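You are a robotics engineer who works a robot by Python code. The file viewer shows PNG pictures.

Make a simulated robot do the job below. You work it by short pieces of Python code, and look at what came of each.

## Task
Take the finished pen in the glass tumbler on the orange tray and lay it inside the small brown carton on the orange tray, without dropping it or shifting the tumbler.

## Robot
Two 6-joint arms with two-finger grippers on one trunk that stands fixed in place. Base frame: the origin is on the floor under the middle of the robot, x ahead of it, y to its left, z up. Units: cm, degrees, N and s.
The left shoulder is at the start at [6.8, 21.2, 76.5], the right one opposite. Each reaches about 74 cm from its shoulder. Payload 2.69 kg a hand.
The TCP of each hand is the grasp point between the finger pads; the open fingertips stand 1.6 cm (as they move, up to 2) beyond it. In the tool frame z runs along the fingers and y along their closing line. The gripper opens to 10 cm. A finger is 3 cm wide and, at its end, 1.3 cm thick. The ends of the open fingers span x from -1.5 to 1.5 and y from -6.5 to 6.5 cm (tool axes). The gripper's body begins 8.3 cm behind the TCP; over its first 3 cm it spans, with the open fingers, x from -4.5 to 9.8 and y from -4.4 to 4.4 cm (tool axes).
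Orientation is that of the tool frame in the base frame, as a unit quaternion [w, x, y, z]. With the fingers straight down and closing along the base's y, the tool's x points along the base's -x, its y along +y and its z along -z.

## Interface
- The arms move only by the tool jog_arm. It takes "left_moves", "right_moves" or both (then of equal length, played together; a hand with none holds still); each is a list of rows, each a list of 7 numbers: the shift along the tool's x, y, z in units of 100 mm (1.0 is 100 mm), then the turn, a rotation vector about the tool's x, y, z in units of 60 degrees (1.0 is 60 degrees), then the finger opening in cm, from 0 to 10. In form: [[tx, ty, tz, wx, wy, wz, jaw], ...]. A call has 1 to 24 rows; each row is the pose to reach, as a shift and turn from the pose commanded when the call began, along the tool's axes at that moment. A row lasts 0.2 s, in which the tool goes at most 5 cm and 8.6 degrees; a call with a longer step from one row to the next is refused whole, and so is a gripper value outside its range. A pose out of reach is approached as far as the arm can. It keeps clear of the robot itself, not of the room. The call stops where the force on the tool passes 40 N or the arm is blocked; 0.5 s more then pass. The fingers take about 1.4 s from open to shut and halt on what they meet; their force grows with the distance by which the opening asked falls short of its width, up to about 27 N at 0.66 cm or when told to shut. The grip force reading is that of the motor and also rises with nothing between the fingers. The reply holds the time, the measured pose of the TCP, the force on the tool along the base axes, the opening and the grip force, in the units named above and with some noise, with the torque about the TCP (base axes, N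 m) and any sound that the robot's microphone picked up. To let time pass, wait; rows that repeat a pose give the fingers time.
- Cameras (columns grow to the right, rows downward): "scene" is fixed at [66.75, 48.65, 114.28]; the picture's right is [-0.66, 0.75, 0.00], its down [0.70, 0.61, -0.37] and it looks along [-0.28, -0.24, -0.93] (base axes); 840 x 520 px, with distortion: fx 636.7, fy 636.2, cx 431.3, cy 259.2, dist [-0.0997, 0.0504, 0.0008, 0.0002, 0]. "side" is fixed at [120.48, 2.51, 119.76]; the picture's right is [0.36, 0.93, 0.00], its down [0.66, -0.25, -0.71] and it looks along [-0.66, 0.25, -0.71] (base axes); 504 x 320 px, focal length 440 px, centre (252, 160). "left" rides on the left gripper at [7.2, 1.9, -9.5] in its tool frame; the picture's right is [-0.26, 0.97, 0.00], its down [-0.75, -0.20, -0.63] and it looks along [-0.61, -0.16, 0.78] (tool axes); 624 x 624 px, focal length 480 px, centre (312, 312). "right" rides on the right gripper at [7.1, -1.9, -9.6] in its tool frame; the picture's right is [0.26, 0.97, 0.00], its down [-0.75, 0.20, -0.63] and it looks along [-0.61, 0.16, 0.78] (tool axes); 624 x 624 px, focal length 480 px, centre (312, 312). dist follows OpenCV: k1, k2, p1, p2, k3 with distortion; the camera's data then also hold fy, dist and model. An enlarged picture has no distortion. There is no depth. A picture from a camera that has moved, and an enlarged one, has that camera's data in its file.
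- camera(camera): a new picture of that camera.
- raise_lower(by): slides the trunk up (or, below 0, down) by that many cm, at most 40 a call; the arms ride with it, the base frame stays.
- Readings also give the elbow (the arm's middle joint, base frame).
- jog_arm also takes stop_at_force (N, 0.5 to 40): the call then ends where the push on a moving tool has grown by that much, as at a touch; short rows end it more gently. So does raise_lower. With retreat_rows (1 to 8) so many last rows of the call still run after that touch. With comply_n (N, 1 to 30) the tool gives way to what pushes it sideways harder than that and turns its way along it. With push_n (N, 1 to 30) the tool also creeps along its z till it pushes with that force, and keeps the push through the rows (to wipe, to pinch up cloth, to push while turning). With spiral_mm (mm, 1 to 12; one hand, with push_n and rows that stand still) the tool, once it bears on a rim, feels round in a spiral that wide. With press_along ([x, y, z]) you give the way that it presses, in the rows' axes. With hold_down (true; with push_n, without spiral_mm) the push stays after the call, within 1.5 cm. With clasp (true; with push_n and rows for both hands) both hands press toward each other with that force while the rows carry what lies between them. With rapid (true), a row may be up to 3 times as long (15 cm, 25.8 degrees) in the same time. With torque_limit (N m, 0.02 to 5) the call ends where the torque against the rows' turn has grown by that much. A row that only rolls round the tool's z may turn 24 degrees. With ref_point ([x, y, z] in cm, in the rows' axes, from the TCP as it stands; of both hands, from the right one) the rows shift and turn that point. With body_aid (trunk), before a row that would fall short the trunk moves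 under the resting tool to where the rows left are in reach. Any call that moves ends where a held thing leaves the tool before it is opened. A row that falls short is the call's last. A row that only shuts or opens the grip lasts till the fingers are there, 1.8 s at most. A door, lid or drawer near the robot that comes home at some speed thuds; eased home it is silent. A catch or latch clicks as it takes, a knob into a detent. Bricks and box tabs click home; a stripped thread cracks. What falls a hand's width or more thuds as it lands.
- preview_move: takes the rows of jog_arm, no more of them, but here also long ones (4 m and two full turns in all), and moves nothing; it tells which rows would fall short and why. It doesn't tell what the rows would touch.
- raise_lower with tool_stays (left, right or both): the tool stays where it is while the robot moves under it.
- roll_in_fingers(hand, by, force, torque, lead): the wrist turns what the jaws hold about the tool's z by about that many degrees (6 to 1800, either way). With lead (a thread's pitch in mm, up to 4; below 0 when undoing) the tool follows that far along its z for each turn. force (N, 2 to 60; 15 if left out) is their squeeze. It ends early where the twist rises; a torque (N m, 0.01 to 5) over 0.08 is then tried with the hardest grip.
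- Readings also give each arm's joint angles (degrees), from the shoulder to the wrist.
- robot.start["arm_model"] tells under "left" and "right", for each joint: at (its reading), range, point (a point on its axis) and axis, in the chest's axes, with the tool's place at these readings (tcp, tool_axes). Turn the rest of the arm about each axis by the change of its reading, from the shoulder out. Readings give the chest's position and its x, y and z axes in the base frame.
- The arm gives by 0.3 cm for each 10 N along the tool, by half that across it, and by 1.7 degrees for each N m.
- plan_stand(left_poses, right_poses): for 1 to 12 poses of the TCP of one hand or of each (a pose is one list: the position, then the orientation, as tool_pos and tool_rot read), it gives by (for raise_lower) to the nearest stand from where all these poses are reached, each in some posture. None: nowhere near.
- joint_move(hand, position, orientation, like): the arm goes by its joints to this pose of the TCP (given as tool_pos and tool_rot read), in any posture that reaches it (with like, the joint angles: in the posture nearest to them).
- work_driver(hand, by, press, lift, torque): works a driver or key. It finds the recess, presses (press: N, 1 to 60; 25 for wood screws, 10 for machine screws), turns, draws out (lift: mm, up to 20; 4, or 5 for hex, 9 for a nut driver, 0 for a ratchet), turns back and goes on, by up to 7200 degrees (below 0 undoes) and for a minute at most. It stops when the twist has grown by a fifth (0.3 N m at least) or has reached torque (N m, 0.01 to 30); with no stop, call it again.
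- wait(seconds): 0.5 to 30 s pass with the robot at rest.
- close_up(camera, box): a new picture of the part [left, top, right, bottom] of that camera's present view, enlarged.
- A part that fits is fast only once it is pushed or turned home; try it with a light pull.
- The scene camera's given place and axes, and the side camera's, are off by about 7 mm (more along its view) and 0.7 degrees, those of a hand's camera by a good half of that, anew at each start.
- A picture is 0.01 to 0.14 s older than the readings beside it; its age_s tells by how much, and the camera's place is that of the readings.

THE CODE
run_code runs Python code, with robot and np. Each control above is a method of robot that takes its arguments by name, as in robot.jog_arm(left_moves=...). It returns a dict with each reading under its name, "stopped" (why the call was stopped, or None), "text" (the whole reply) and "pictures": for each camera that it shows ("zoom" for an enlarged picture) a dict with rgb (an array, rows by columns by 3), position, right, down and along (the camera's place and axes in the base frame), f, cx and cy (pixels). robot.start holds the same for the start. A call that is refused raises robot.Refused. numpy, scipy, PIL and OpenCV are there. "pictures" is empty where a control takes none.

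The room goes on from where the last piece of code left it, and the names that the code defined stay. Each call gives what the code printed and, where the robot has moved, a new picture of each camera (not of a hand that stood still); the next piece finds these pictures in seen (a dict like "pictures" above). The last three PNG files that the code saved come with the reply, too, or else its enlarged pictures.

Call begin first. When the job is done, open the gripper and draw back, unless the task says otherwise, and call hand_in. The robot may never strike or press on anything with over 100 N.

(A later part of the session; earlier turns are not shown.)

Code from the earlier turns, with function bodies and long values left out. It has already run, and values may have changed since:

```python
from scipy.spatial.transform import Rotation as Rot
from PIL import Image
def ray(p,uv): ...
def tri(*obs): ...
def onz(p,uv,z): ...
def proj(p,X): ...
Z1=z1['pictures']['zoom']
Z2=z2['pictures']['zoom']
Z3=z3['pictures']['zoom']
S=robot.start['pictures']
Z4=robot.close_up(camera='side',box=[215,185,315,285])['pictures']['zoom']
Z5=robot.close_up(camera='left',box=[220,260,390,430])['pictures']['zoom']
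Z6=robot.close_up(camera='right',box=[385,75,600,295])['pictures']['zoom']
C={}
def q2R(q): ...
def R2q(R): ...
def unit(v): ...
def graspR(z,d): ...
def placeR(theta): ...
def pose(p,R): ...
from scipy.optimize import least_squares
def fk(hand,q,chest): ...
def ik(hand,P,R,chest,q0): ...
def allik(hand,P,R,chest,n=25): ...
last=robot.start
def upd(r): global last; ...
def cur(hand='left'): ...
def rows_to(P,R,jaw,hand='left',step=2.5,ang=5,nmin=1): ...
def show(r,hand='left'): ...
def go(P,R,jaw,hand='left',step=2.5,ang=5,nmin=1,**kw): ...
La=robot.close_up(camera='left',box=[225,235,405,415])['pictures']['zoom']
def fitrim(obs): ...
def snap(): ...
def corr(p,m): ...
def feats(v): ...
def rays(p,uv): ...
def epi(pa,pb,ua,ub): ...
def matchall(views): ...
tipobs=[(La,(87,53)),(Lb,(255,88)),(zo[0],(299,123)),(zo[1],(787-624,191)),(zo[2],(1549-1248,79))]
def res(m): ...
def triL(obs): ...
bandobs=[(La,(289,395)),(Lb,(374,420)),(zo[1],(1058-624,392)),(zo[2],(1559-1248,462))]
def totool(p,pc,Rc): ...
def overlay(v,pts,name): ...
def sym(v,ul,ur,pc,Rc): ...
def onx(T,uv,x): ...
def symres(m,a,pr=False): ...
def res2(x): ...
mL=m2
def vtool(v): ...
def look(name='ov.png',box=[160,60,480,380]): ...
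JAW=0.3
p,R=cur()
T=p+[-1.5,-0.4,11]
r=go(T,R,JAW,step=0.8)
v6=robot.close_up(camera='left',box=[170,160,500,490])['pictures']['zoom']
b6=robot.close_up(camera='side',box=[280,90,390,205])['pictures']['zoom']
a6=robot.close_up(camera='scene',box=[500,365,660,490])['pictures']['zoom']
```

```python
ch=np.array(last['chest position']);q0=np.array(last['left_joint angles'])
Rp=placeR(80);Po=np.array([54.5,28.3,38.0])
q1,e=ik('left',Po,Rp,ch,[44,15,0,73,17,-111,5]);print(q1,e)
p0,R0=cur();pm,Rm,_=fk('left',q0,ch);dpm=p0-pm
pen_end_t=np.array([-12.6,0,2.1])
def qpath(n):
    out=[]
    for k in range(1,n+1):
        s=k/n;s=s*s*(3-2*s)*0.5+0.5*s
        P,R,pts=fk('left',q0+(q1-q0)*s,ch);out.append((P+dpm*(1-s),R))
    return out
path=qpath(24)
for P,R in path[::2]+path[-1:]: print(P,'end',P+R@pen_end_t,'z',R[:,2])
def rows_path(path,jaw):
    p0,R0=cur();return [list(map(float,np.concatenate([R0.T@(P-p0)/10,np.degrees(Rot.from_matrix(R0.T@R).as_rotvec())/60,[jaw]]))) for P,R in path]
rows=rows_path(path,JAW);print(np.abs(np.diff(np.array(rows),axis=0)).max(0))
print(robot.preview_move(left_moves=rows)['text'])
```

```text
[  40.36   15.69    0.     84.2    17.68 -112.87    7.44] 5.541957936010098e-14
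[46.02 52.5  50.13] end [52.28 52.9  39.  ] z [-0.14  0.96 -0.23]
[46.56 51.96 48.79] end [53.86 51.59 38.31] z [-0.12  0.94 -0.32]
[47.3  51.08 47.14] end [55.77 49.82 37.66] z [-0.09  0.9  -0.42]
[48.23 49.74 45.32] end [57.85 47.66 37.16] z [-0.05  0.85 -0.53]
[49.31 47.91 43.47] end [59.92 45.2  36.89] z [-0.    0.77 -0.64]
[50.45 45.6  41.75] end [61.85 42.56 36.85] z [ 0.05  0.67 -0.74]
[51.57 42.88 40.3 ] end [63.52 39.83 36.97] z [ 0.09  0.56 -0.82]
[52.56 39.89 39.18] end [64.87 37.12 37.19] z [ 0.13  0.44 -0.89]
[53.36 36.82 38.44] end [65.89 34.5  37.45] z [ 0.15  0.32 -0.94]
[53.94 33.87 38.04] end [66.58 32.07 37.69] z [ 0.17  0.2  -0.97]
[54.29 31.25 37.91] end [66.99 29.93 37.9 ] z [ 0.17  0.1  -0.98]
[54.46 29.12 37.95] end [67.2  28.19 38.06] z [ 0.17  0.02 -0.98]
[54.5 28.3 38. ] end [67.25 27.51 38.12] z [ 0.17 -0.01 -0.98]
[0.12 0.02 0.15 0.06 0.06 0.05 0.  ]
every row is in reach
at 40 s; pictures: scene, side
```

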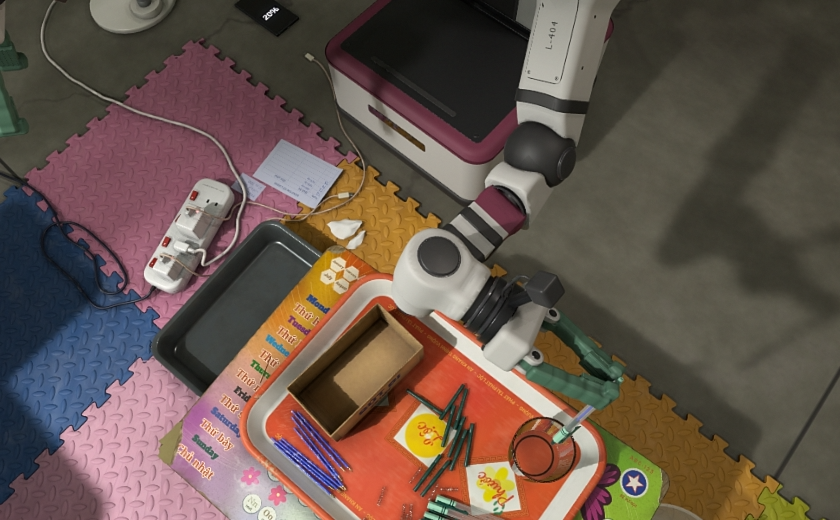

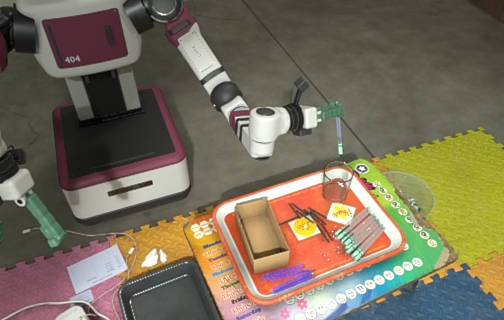

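```python
r=upd(robot.raise_lower(by=3));show(r)
dzc=last['chest position'][2]-ch[2]
rows=rows_path([(P+[0,0,dzc],R) for P,R in path],JAW)
r=upd(robot.jog_arm(left_moves=rows));show(r)
upd(robot.wait(seconds=0.5));show(last)
w1=robot.camera(camera='left')['pictures']['left']
sc=robot.close_up(camera='scene',box=[260,260,460,460])['pictures']['zoom']
sd=robot.close_up(camera='side',box=[205,140,325,285])['pictures']['zoom']
```

```text
t 41.3 stopped None pos [46.0, 52.53, 53.62] rot [-0.368, 0.349, 0.692, 0.514] F [0.1, -0.8, 0.2] w 0.81 gf 19.6 q [34.7, 24.3, 0.0, 66.6, -56.9, -101.5, -72.2]
t 46.4 stopped None pos [54.41, 28.42, 41.06] rot [0.089, 0.031, 0.996, -0.001] F [0.4, -0.9, -0.6] w 0.81 gf 20.0 q [40.4, 15.7, 0.0, 84.5, 17.4, -113.1, 7.3]
t 46.9 stopped None pos [54.41, 28.47, 41.05] rot [0.089, 0.031, 0.996, -0.001] F [-0.4, 0.2, -0.7] w 0.81 gf 20.0 q [40.4, 15.8, 0.0, 84.5, 17.5, -113.1, 7.3]
at 47 s; pictures: scene, right, left, side, 105_zoom.png, 106_zoom.png
```

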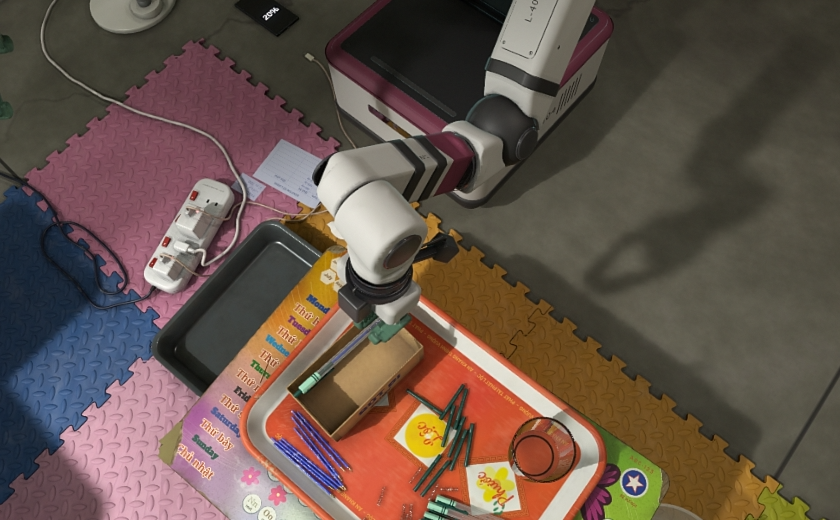

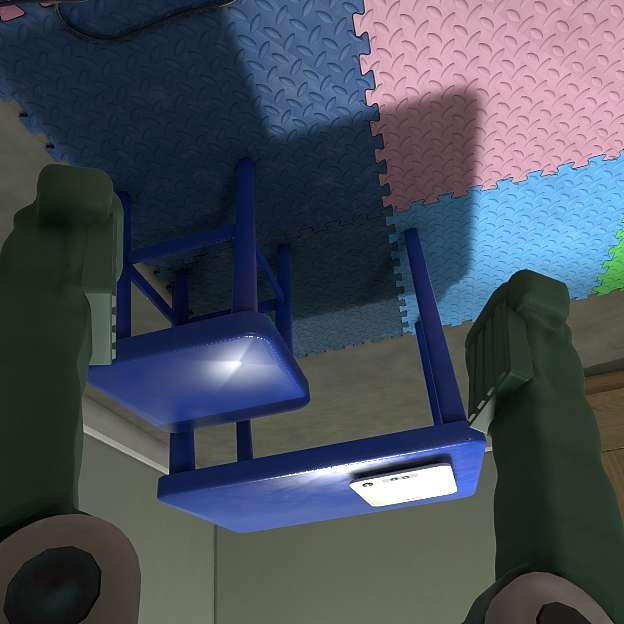

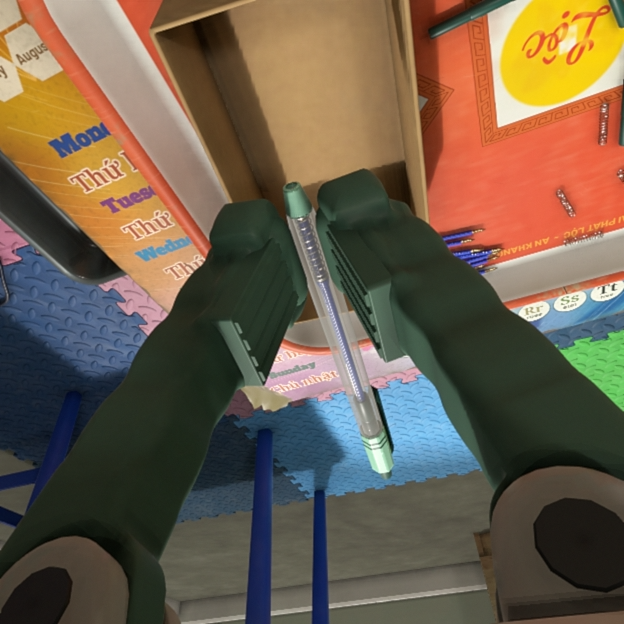

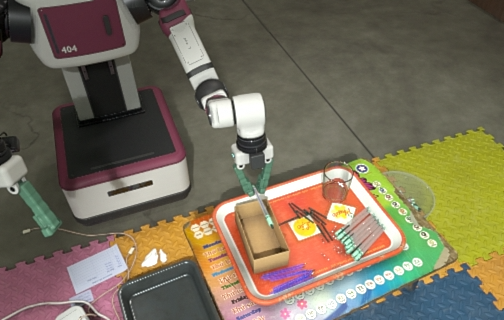

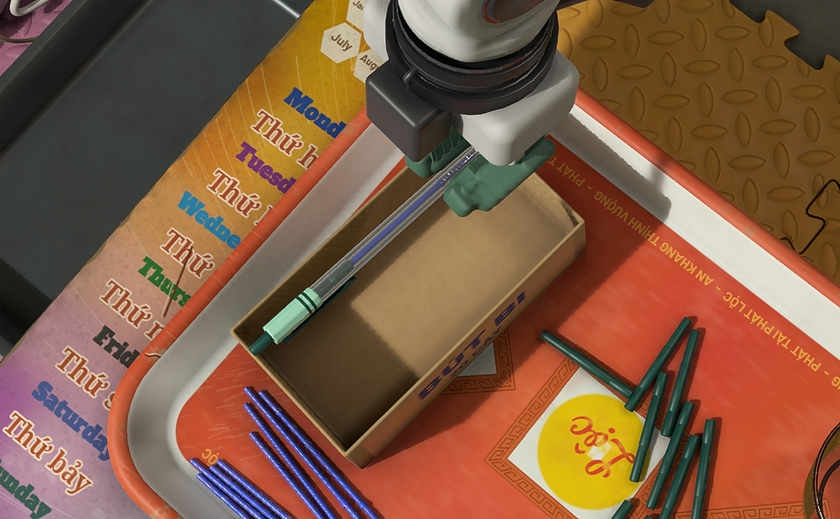

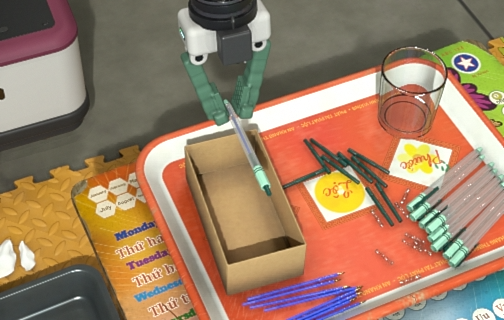

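```python
def cam_of(p):
    if np.allclose(p['position'],S['scene']['position']): return 'scene'
    if np.allclose(p['position'],S['side']['position']): return 'side'
    return 'right' if p is Z6 else 'left'
PT={k:list(v) for k,v in C.items()}
PT['A'].append((w1,(152,28)))
PT['tip0']=tipobs+[(Z1,(516,125)),(Z2,(228,52))]
PT['band0']=bandobs+[(Z1,(341,295))]
PT['end0']=[(La,(320,452)),(Z1,(303,336)),(Z2,(247,243))]
PT['Abot']=[(Z5,(91,95)),(Z6,(259,22))];PT['Bbot']=[(Z5,(386,48)),(Z6,(487,108))]
PT['Dbot']=[(Z4,(216,283)),(Z6,(38,456))];PT['Cbot']=[(Z4,(326,255)),(Z3,(356,462))]
PT['tube']=[(Z3,(556,313)),(Z4,(298,127)),(Z5,(469,178)),(w1,(430,33))]
PT['end1']=[(v6,(410,597)),(b6,(268,187)),(a6,(302,321))];PT['tip1']=[(v6,(231,48)),(b6,(257,33)),(a6,(584,59))]
PT['end2']=[(sc,(254,349)),(sd,(269,194)),(w1,(387,475))];PT['tip2']=[(sd,(226,101)),(w1,(292,186))]
PT['band2']=[(sc,(307,301)),(sd,(258,170)),(w1,(375,441))]
def mounts(x): return {'scene':x[:6],'side':x[6:12],'right':x[12:18],'left':mL}
def res3(x):
    ms=mounts(x);out=[]
    for k,ob in PT.items():
        o=[(corr(p,ms[cam_of(p)]),uv) for p,uv in ob];X,_=tri(*o)
        for p,uv in o: out+=list((proj(p,X)-uv)/p['f']*((X-p['position'])@p['along'])/0.08)
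    return np.concatenate([out,x[:12]/np.tile([.5,.5,.5,.5,.5,1.0],2),x[12:]/0.35])
s=least_squares(res3,np.zeros(18),loss='soft_l1');MS=mounts(s.x);print(MS)
def T3(ob): return tri(*[(corr(p,MS[cam_of(p)]),uv) for p,uv in ob])
X={}
for k,ob in PT.items(): X[k],e=T3(ob);print(k,X[k],e)
print('len',[np.linalg.norm(X['tip%d'%i]-X['end%d'%i]) for i in range(3)])
pw,Rw=vtool(w1);print('off',pw-cur()[0],'tip_t',Rw.T@(X['tip2']-pw),'end_t',Rw.T@(X['end2']-pw),'band_t',Rw.T@(X['band2']-pw))
pw6,Rw6=vtool(v6);print(Rw6.T@(X['tip1']-pw6),Rw6.T@(X['end1']-pw6))
```

```text
{'scene': array([ 0.63, -0.22,  0.59,  0.02, -0.2 ,  0.34]), 'side': array([ 0.36, -0.24,  0.34,  0.19, -0.32,  1.7 ]), 'right': array([ 0.26, -0.08,  0.58,  0.12, -0.09, -0.28]), 'left': array([-0.51, -0.45,  0.37,  0.24,  0.35, -0.06])}
A [50.49 24.41 31.26] [0.09, 0.07, 0.14, 0.05, 0.22]
B [51.12 33.1  31.37] [0.01, 0.03, 0.03, 0.01]
C [67.74 31.86 31.42] [0.04, 0.06, 0.03, 0.05]
D [67.13 23.15 31.42] [0.08, 0.02, 0.05, 0.02]
tip0 [46.31 54.15 39.48] [0.05, 0.03, 0.11, 0.1, 0.13, 0.09, 0.08, 0.03, 0.04]
band0 [51.97 53.71 29.33] [0.11, 0.07, 0.11, 0.03, 0.07, 0.02, 0.07]
end0 [53.38 53.64 26.63] [0.06, 0.05, 0.01]
Abot [50.38 24.36 25.65] [0.06, 0.06]
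Bbot [51.06 33.05 25.46] [0.06, 0.06]
Dbot [67.04 23.16 25.48] [0.03, 0.03]
Cbot [67.75 31.81 25.34] [0.04, 0.04]
tube [56.23 34.45 25.77] [0.08, 0.11, 0.09, 0.1]
end1 [51.82 53.21 39.74] [0.04, 0.05, 0.07]
tip1 [44.98 53.98 52.42] [0.01, 0.02, 0.02]
end2 [66.99 27.65 41.33] [0.08, 0.04, 0.08]
tip2 [52.6  28.71 39.61] [0.0, 0.0]
band2 [63.84 27.86 41.18] [0.05, 0.07, 0.09]
len [np.float64(14.674934027248604), np.float64(14.43715255368665), np.float64(14.532207502611014)]
off [ 0.33 -0.04  0.03] tip_t [2.38 0.14 1.08] end_t [-12.13  -0.02   1.91] band_t [-9.   -0.    1.51]
[2.41 0.15 1.06] [-12.01   0.07   1.84]
at 47 s; pictures: none, as the robot has not moved
```

```python
cc=(X['A']+X['B']+X['C']+X['D'])/4;cax=unit((X['C']+X['D']-X['A']-X['B'])*[1,1,0]);cay=np.cross([0,0,1],cax)
tip_t=np.array([2.4,0.14,1.07]);end_t=np.array([-12.15,0.02,1.89]);mid_t=(tip_t+end_t)/2
Rp=placeR(86.6);print(cc,cax,Rp@(end_t-tip_t))
off=np.array([0.25,-0.02,0.0])
def tcp_for(zpen): 
    P=np.array([cc[0],cc[1],zpen])-Rp@(mid_t*[1,0,1]);return P-off
T=tcp_for(33.0)
print(robot.preview_move(left_moves=rows_to(T,Rp,JAW,step=0.8,ang=1))['text'])
r=go(T,Rp,JAW,step=0.8,ang=1)
upd(robot.wait(seconds=0.5));show(last)
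def look2():
    w=robot.camera(camera='left')['pictures']['left'];p,R=vtool(w)
    for nm,t_ in (('tip',tip_t),('end',end_t),('tcp',np.zeros(3))):
        Y=p+R@t_-cc;print(nm,'along %.2f across %.2f z %.2f'%(Y@cax,Y@cay,(p+R@t_)[2]))
    a=robot.close_up(camera='scene',box=[275,285,445,450])['pictures']['zoom']
    b=robot.close_up(camera='side',box=[215,180,315,280])['pictures']['zoom']
    return w,a,b
w2,sc2,sd2=look2()
```

```text
[59.12 28.13 31.37] [ 1.   -0.08  0.  ] [14.52 -1.21  0.04]
every row is in reach
t 49.2 stopped None pos [54.03, 28.52, 34.1] rot [0.032, 0.036, 0.999, -0.002] F [-0.6, -0.1, 0.8] w 0.81 gf 19.9 q [40.3, 13.3, 0.0, 68.5, 14.8, -103.9, 3.1]
t 49.7 stopped None pos [54.02, 28.54, 34.09] rot [0.032, 0.036, 0.999, -0.002] F [0.0, 0.1, 0.3] w 0.81 gf 19.6 q [40.2, 13.3, 0.0, 68.6, 14.8, -103.9, 3.1]
tip along -7.13 across 0.22 z 32.84
end along 7.44 across 0.16 z 32.96
tcp along -4.80 across 0.09 z 34.06
at 50 s; pictures: scene, left, side, 112_zoom.png, 113_zoom.png
```

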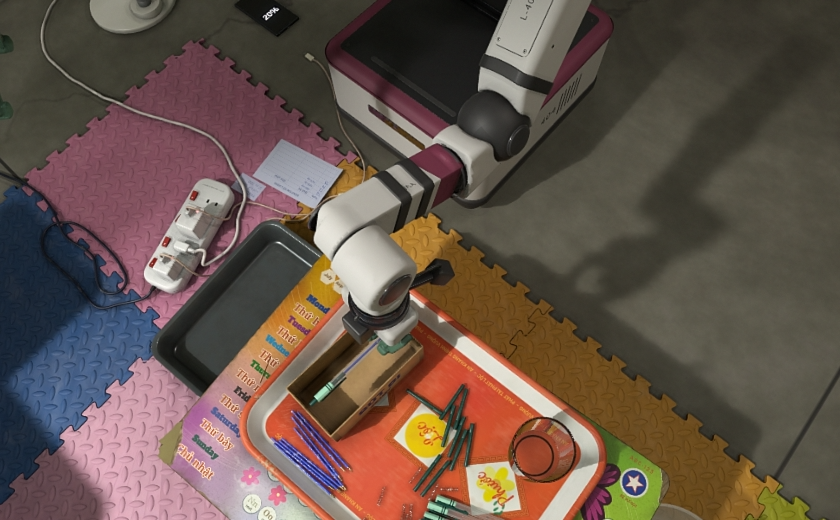

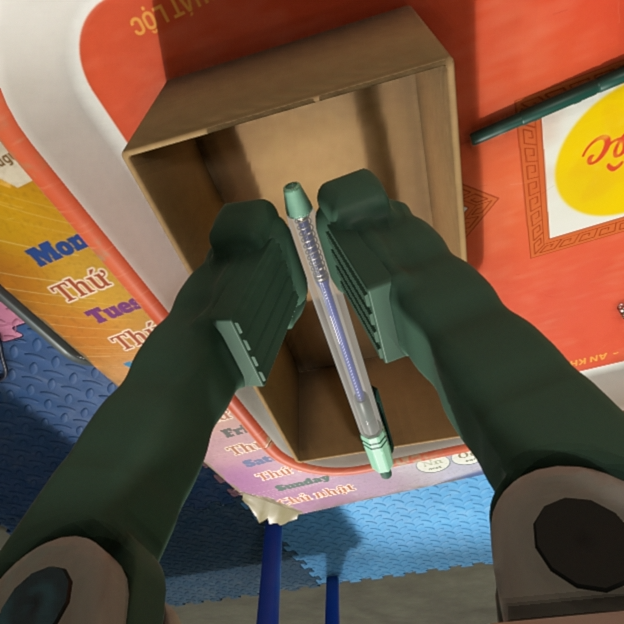

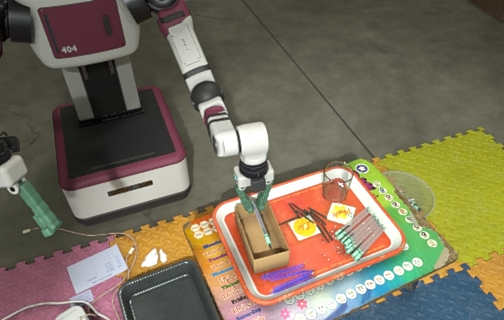

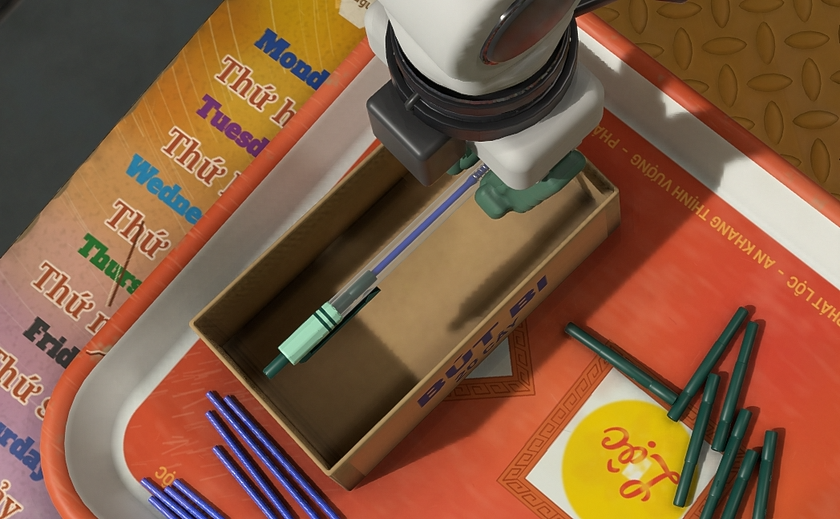

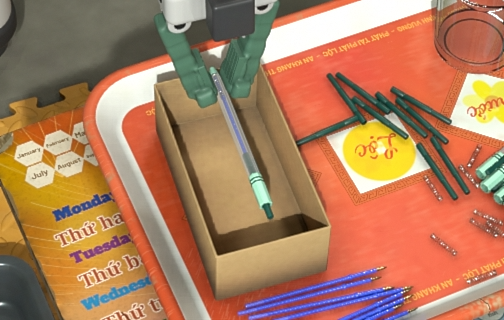

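```python
p,R=cur()
r=go(p+[-0.12,-0.05,-4.5],R,JAW,step=0.5,stop_at_force=3)
upd(robot.wait(seconds=0.5));show(last)
w3,sc3,sd3=look2()
```

```text
t 52.1 stopped None pos [53.89, 28.48, 29.65] rot [0.032, 0.036, 0.999, -0.002] F [-0.7, -0.3, -0.1] w 0.81 gf 19.3 q [39.2, 11.7, 0.0, 60.0, 13.0, -94.4, 1.3]
t 52.6 stopped None pos [53.89, 28.5, 29.67] rot [0.032, 0.036, 0.999, -0.002] F [-0.2, 0.6, -0.9] w 0.81 gf 19.3 q [39.1, 11.7, 0.0, 60.1, 13.0, -94.4, 1.3]
tip along -7.24 across 0.13 z 28.56
end along 7.34 across 0.07 z 28.68
tcp along -4.91 across 0.01 z 29.78
at 53 s; pictures: scene, left, side, 118_zoom.png, 119_zoom.png
```

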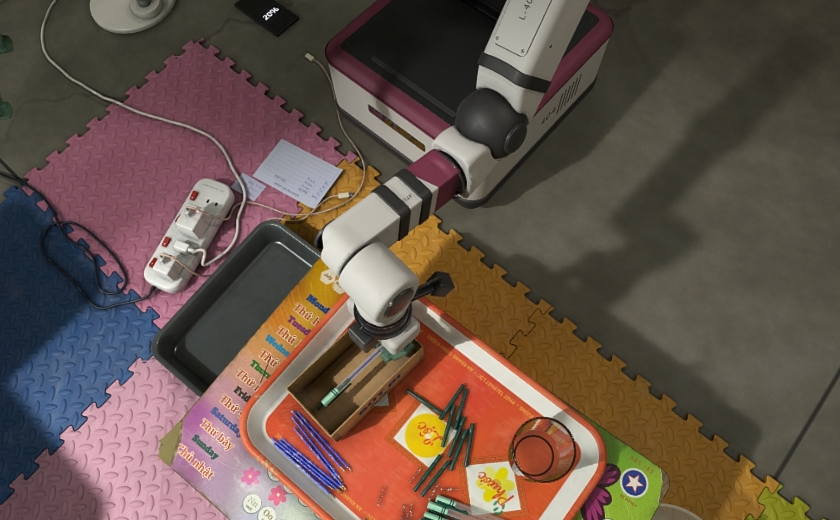

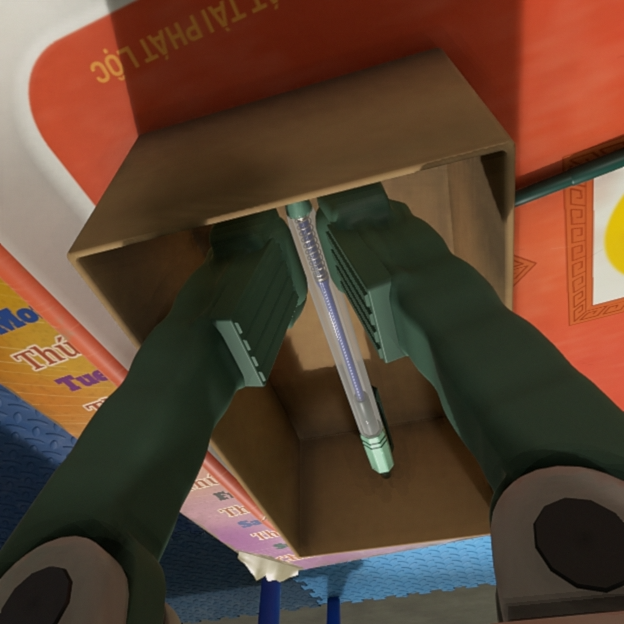

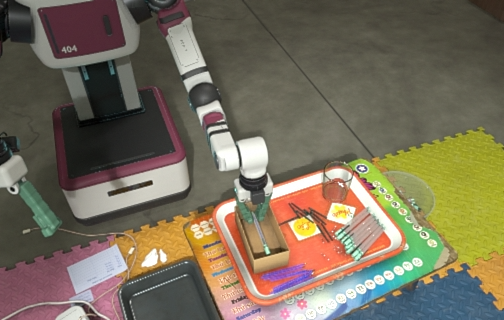

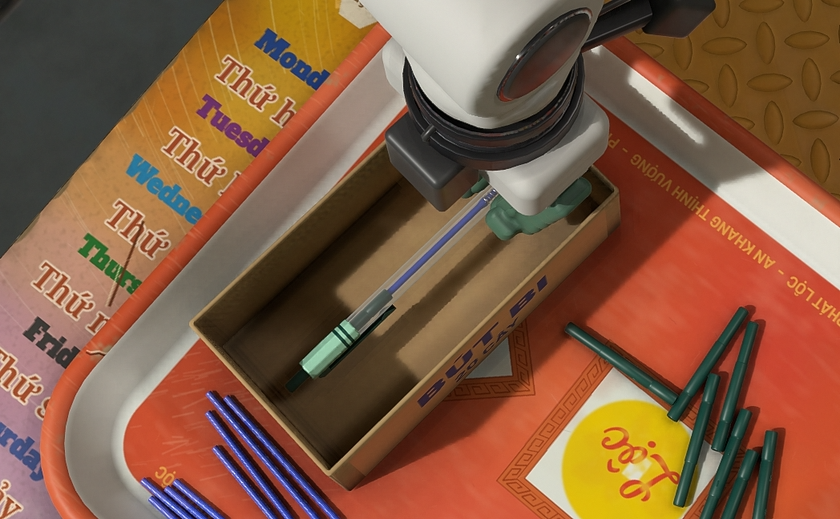

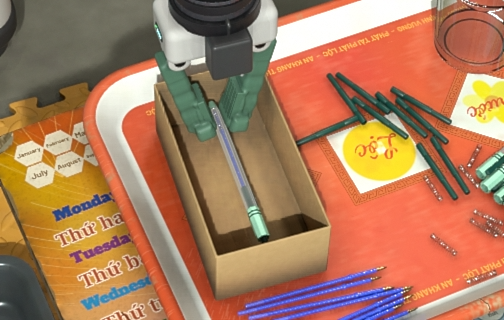

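```python
p,R=cur()
r=go(p+[0,0,-1.4],R,JAW,step=0.3,stop_at_force=2.5)
if not r['stopped']:
    p,R=cur()
    r=go(p+[0,0,-1.0],R,JAW,step=0.06,stop_at_force=1.8)
upd(robot.wait(seconds=0.6));show(last)
w4,sc4,sd4=look2()
```

```text
t 54.0 stopped None pos [53.87, 28.42, 28.23] rot [0.032, 0.036, 0.999, -0.002] F [0.6, 0.4, 0.1] w 0.81 gf 19.7 q [39.3, 11.3, 0.0, 56.5, 12.6, -91.0, 0.8]
t 57.5 stopped None pos [54.01, 28.44, 27.27] rot [0.032, 0.036, 0.999, -0.002] F [-0.4, 0.3, 0.0] w 0.75 gf 19.9 q [39.7, 11.0, 0.0, 53.6, 12.5, -88.5, 0.4]
t 58.1 stopped None pos [54.02, 28.43, 27.27] rot [0.032, 0.036, 0.999, -0.002] F [-0.2, 0.3, -0.5] w 0.75 gf 19.4 q [39.7, 11.0, 0.0, 53.6, 12.5, -88.5, 0.4]
tip along -7.24 across 0.10 z 26.13
end along 7.33 across 0.05 z 26.26
tcp along -4.92 across -0.03 z 27.36
at 58 s; pictures: scene, left, side, 125_zoom.png, 126_zoom.png
```

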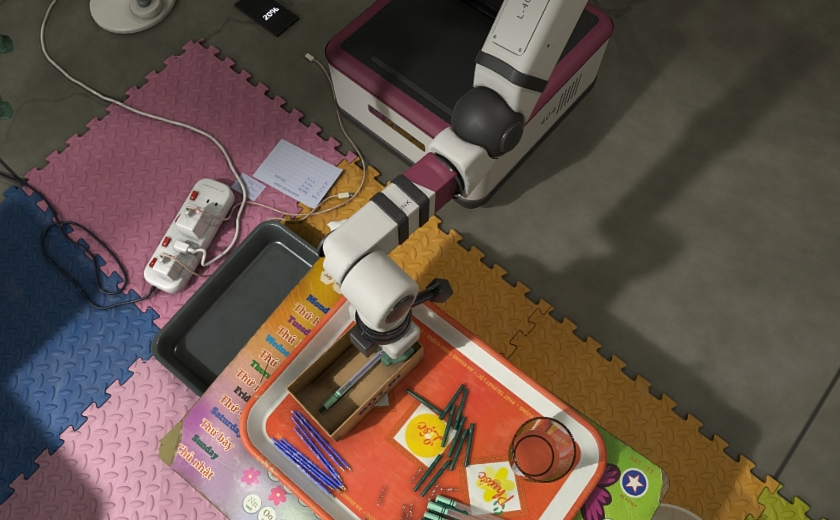

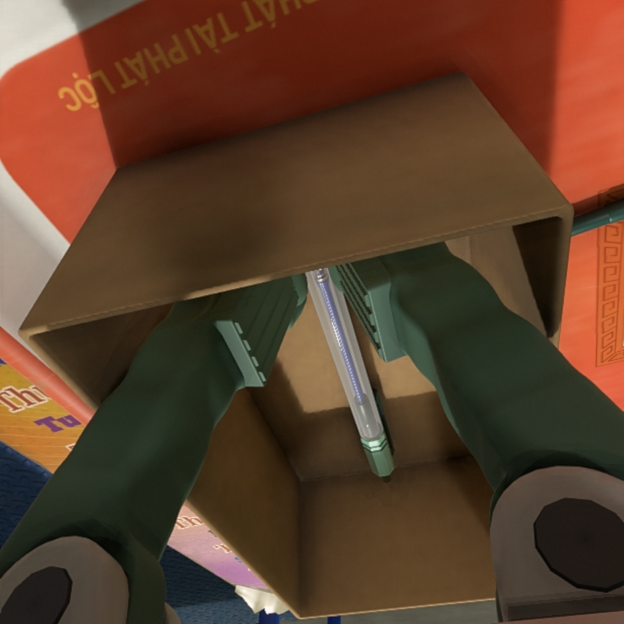

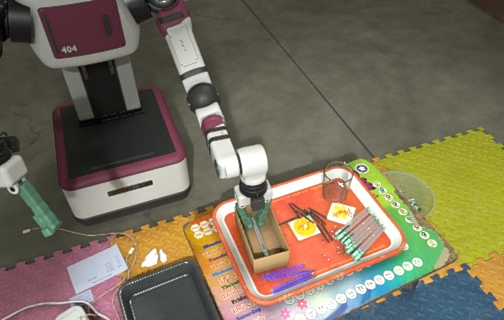

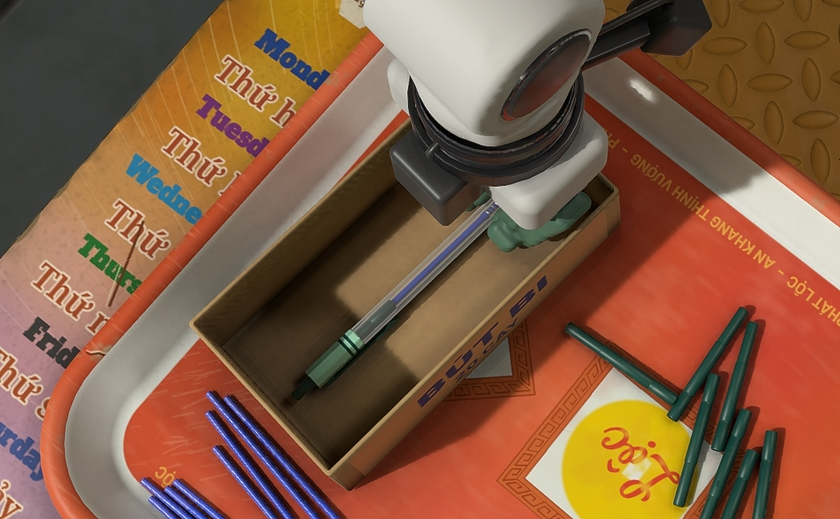

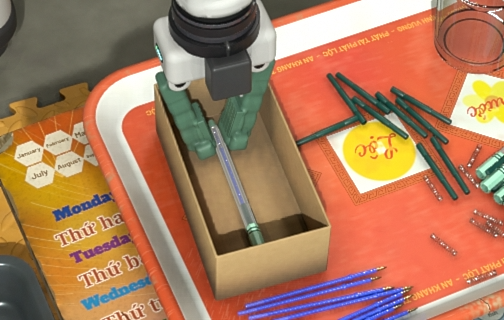

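```python
r=upd(robot.jog_arm(left_moves=[[0,0,0,0,0,0,w] for w in (0.6,0.9,1.2,1.5,1.8,1.8,1.8)]));show(r);print([l for l in r['text'].split('\n') if 'sound' in l or 'heard' in l or 'mean' in l])
upd(robot.wait(seconds=1));show(last)
w5,sc5,sd5=look2()
```

```text
t 59.7 stopped None pos [54.09, 28.54, 27.23] rot [0.031, 0.036, 0.999, -0.002] F [-0.7, -0.1, -0.4] w 1.82 gf 0.2 q [39.8, 11.0, 0.0, 53.2, 12.5, -88.3, 0.4]
['left_mean force: [-0.07, 0.12, 0.0]', 'right_mean force: [-0.12, 0.05, -0.04]']
t 60.7 stopped None pos [54.08, 28.54, 27.22] rot [0.031, 0.036, 0.999, -0.002] F [-0.1, 0.4, -0.3] w 1.82 gf 0.0 q [39.8, 11.0, 0.0, 53.2, 12.5, -88.3, 0.4]
tip along -7.31 across 0.01 z 26.01
end along 7.26 across -0.05 z 26.11
tcp along -4.98 across -0.12 z 27.23
at 61 s; pictures: scene, left, side, 131_zoom.png, 132_zoom.png
```

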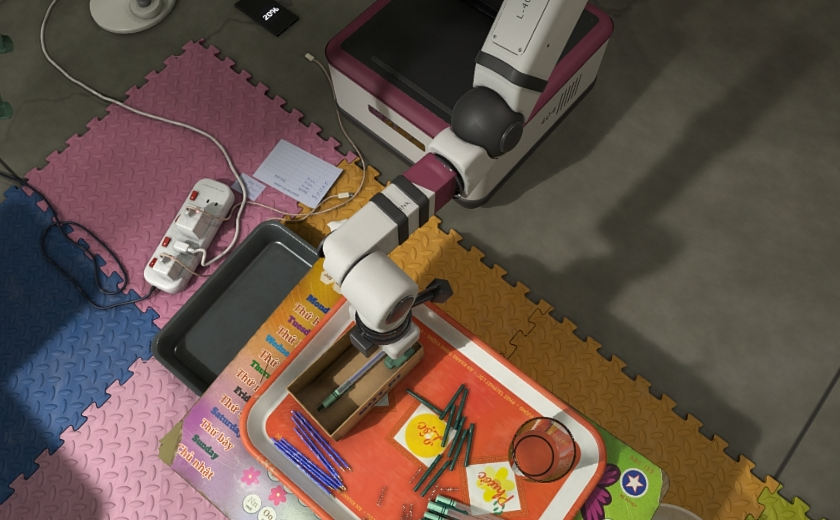

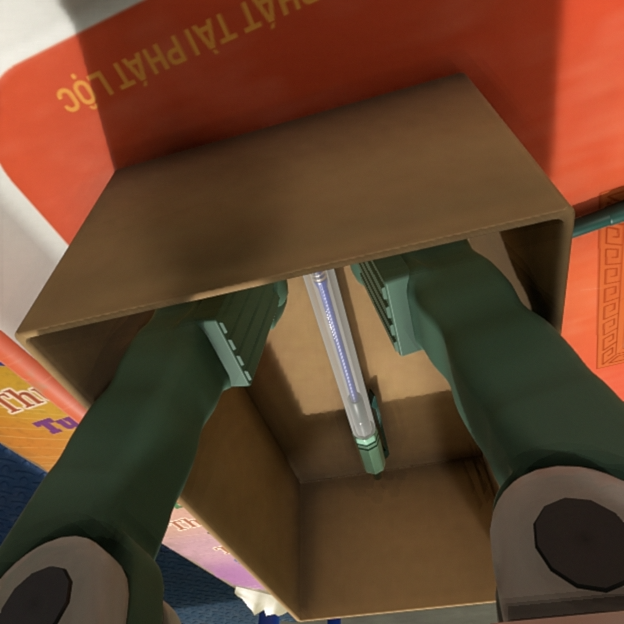

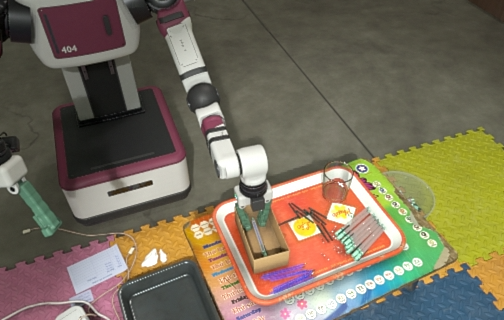

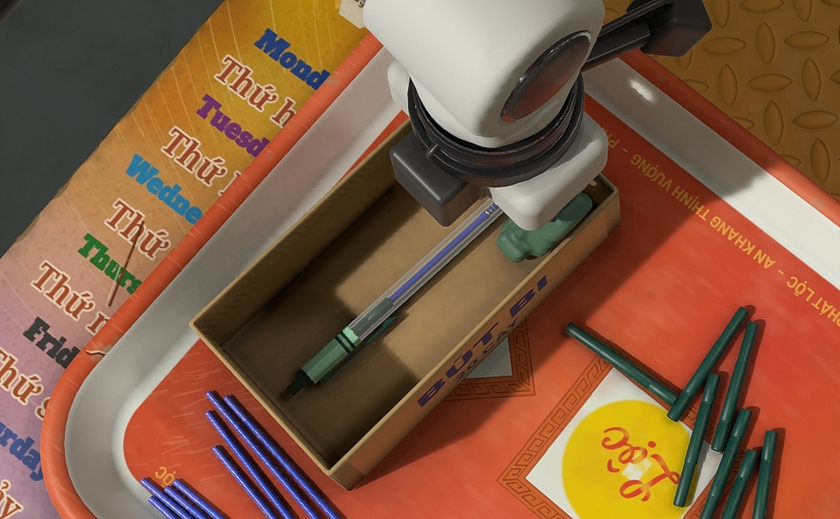

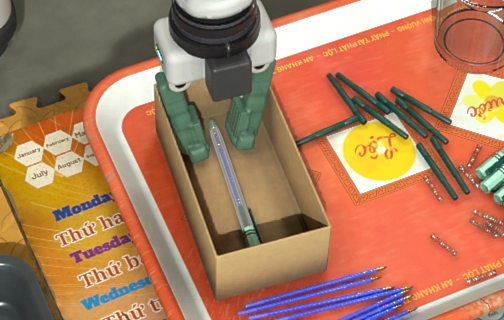

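```python
p,R=cur()
r=go(p+[0,0,9],R,1.8,step=0.7,stop_at_force=4)
if not r['stopped']:
    r=upd(robot.raise_lower(by=14));show(r)
    p,R=cur();R2=placeR(72)
    T=p+[-9,0,0]
    t=robot.preview_move(left_moves=rows_to(T,R2,10))['text'];print(t)
    if t.startswith('every'): go(T,R2,10,step=1.2,ang=2)
    upd(robot.jog_arm(left_moves=[[0,0,0,0,0,0,10]]));upd(robot.wait(seconds=1));show(last)
    F1=robot.close_up(camera='scene',box=[480,380,640,510])['pictures']['zoom']
    F3=robot.close_up(camera='scene',box=[260,280,460,460])['pictures']['zoom']
    Image.fromarray(np.hstack([Z1['rgb'],F1['rgb']])).save('tumbler.png')
    Image.fromarray(np.hstack([Z3['rgb'],F3['rgb']])).save('carton.png')
```

```text
t 64.8 stopped None pos [53.99, 28.49, 36.23] rot [0.031, 0.035, 0.999, -0.002] F [0.1, -0.7, 0.3] w 1.82 gf 0.0 q [40.8, 14.0, 0.0, 72.7, 15.8, -108.4, 4.2]
t 67.0 stopped None pos [53.89, 28.49, 50.02] rot [0.03, 0.035, 0.999, -0.001] F [-0.3, 0.7, -0.3] w 1.82 gf 0.1 q [40.9, 13.9, 0.0, 71.9, 15.7, -107.9, 4.0]
every row is in reach
t 69.1 stopped None pos [44.96, 28.39, 50.32] rot [0.154, 0.038, 0.987, -0.005] F [0.4, 1.1, 0.4] w 9.99 gf 0.0 q [15.6, 11.5, 0.0, 114.0, 12.8, -110.5, 5.4]
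t 70.4 stopped None pos [44.98, 28.41, 50.32] rot [0.154, 0.038, 0.987, -0.005] F [-0.2, 0.7, 0.1] w 9.99 gf 0.0 q [15.6, 11.6, 0.0, 114.0, 12.8, -110.5, 5.5]
at 70 s; pictures: scene, right, left, side, tumbler.png, carton.png
```

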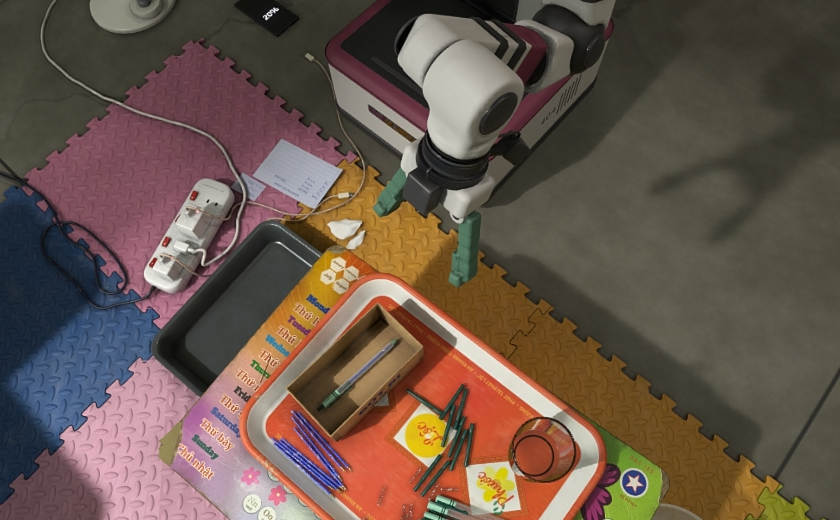

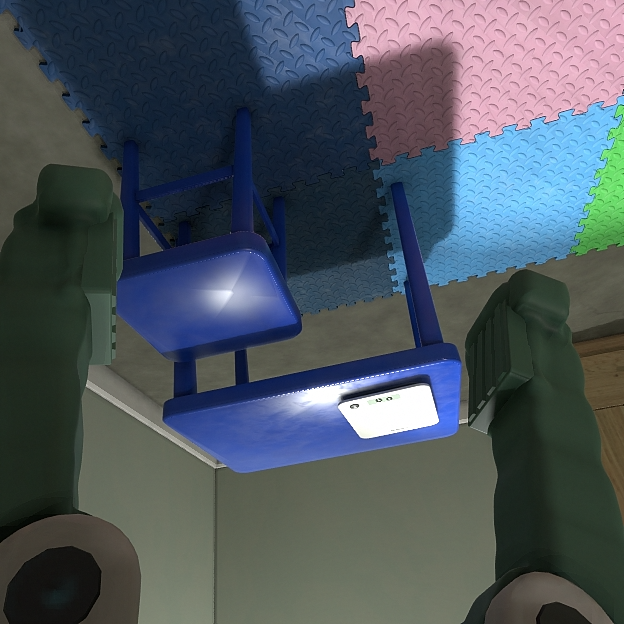

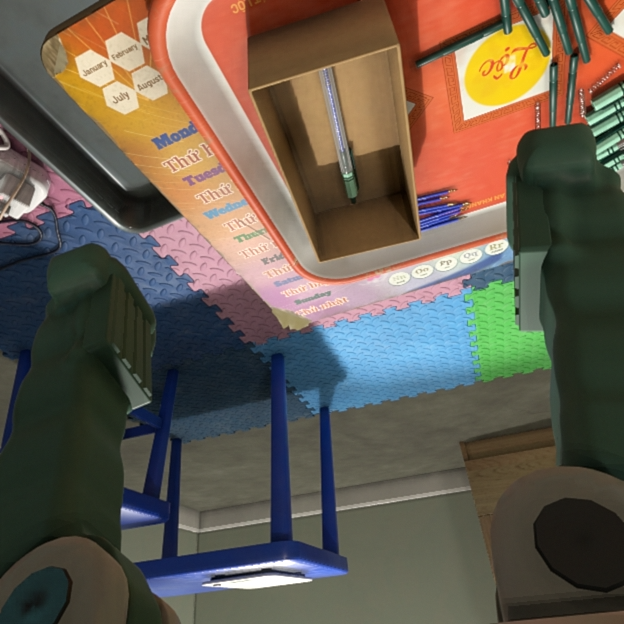

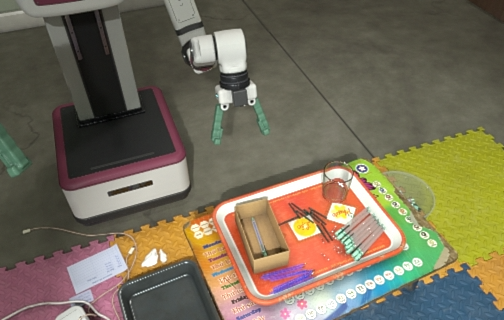

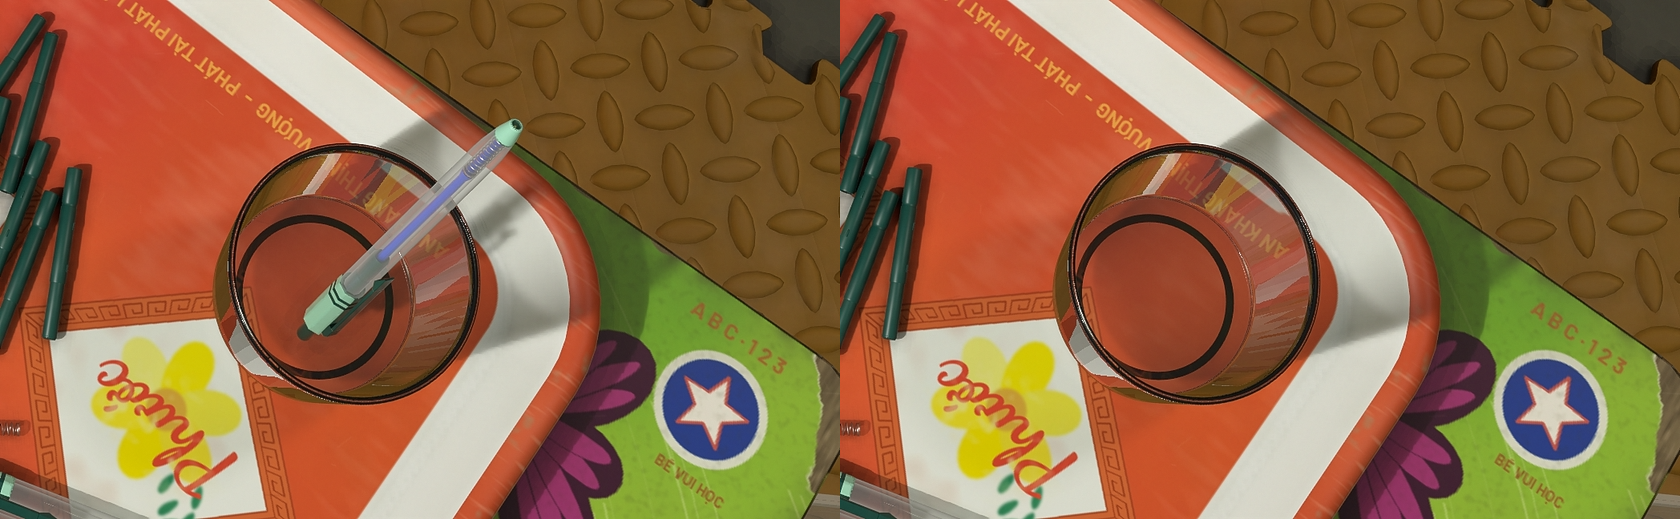

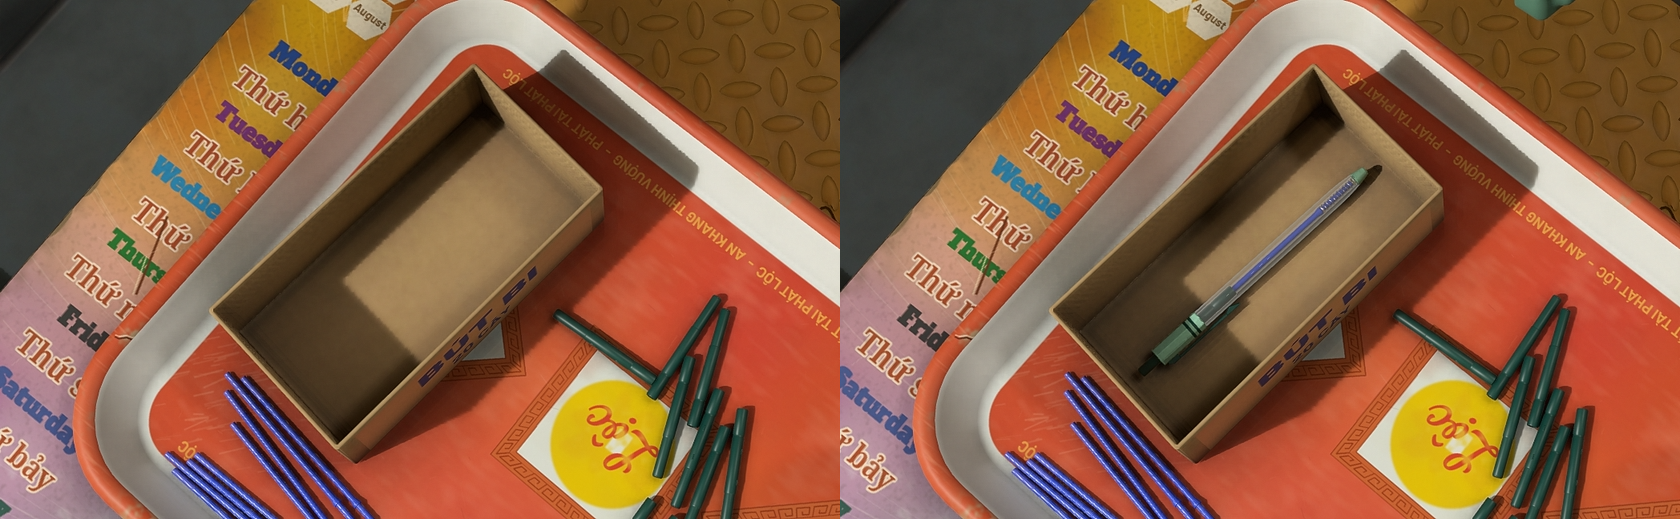

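Request:
hand_in()

```text
Handed in.
```

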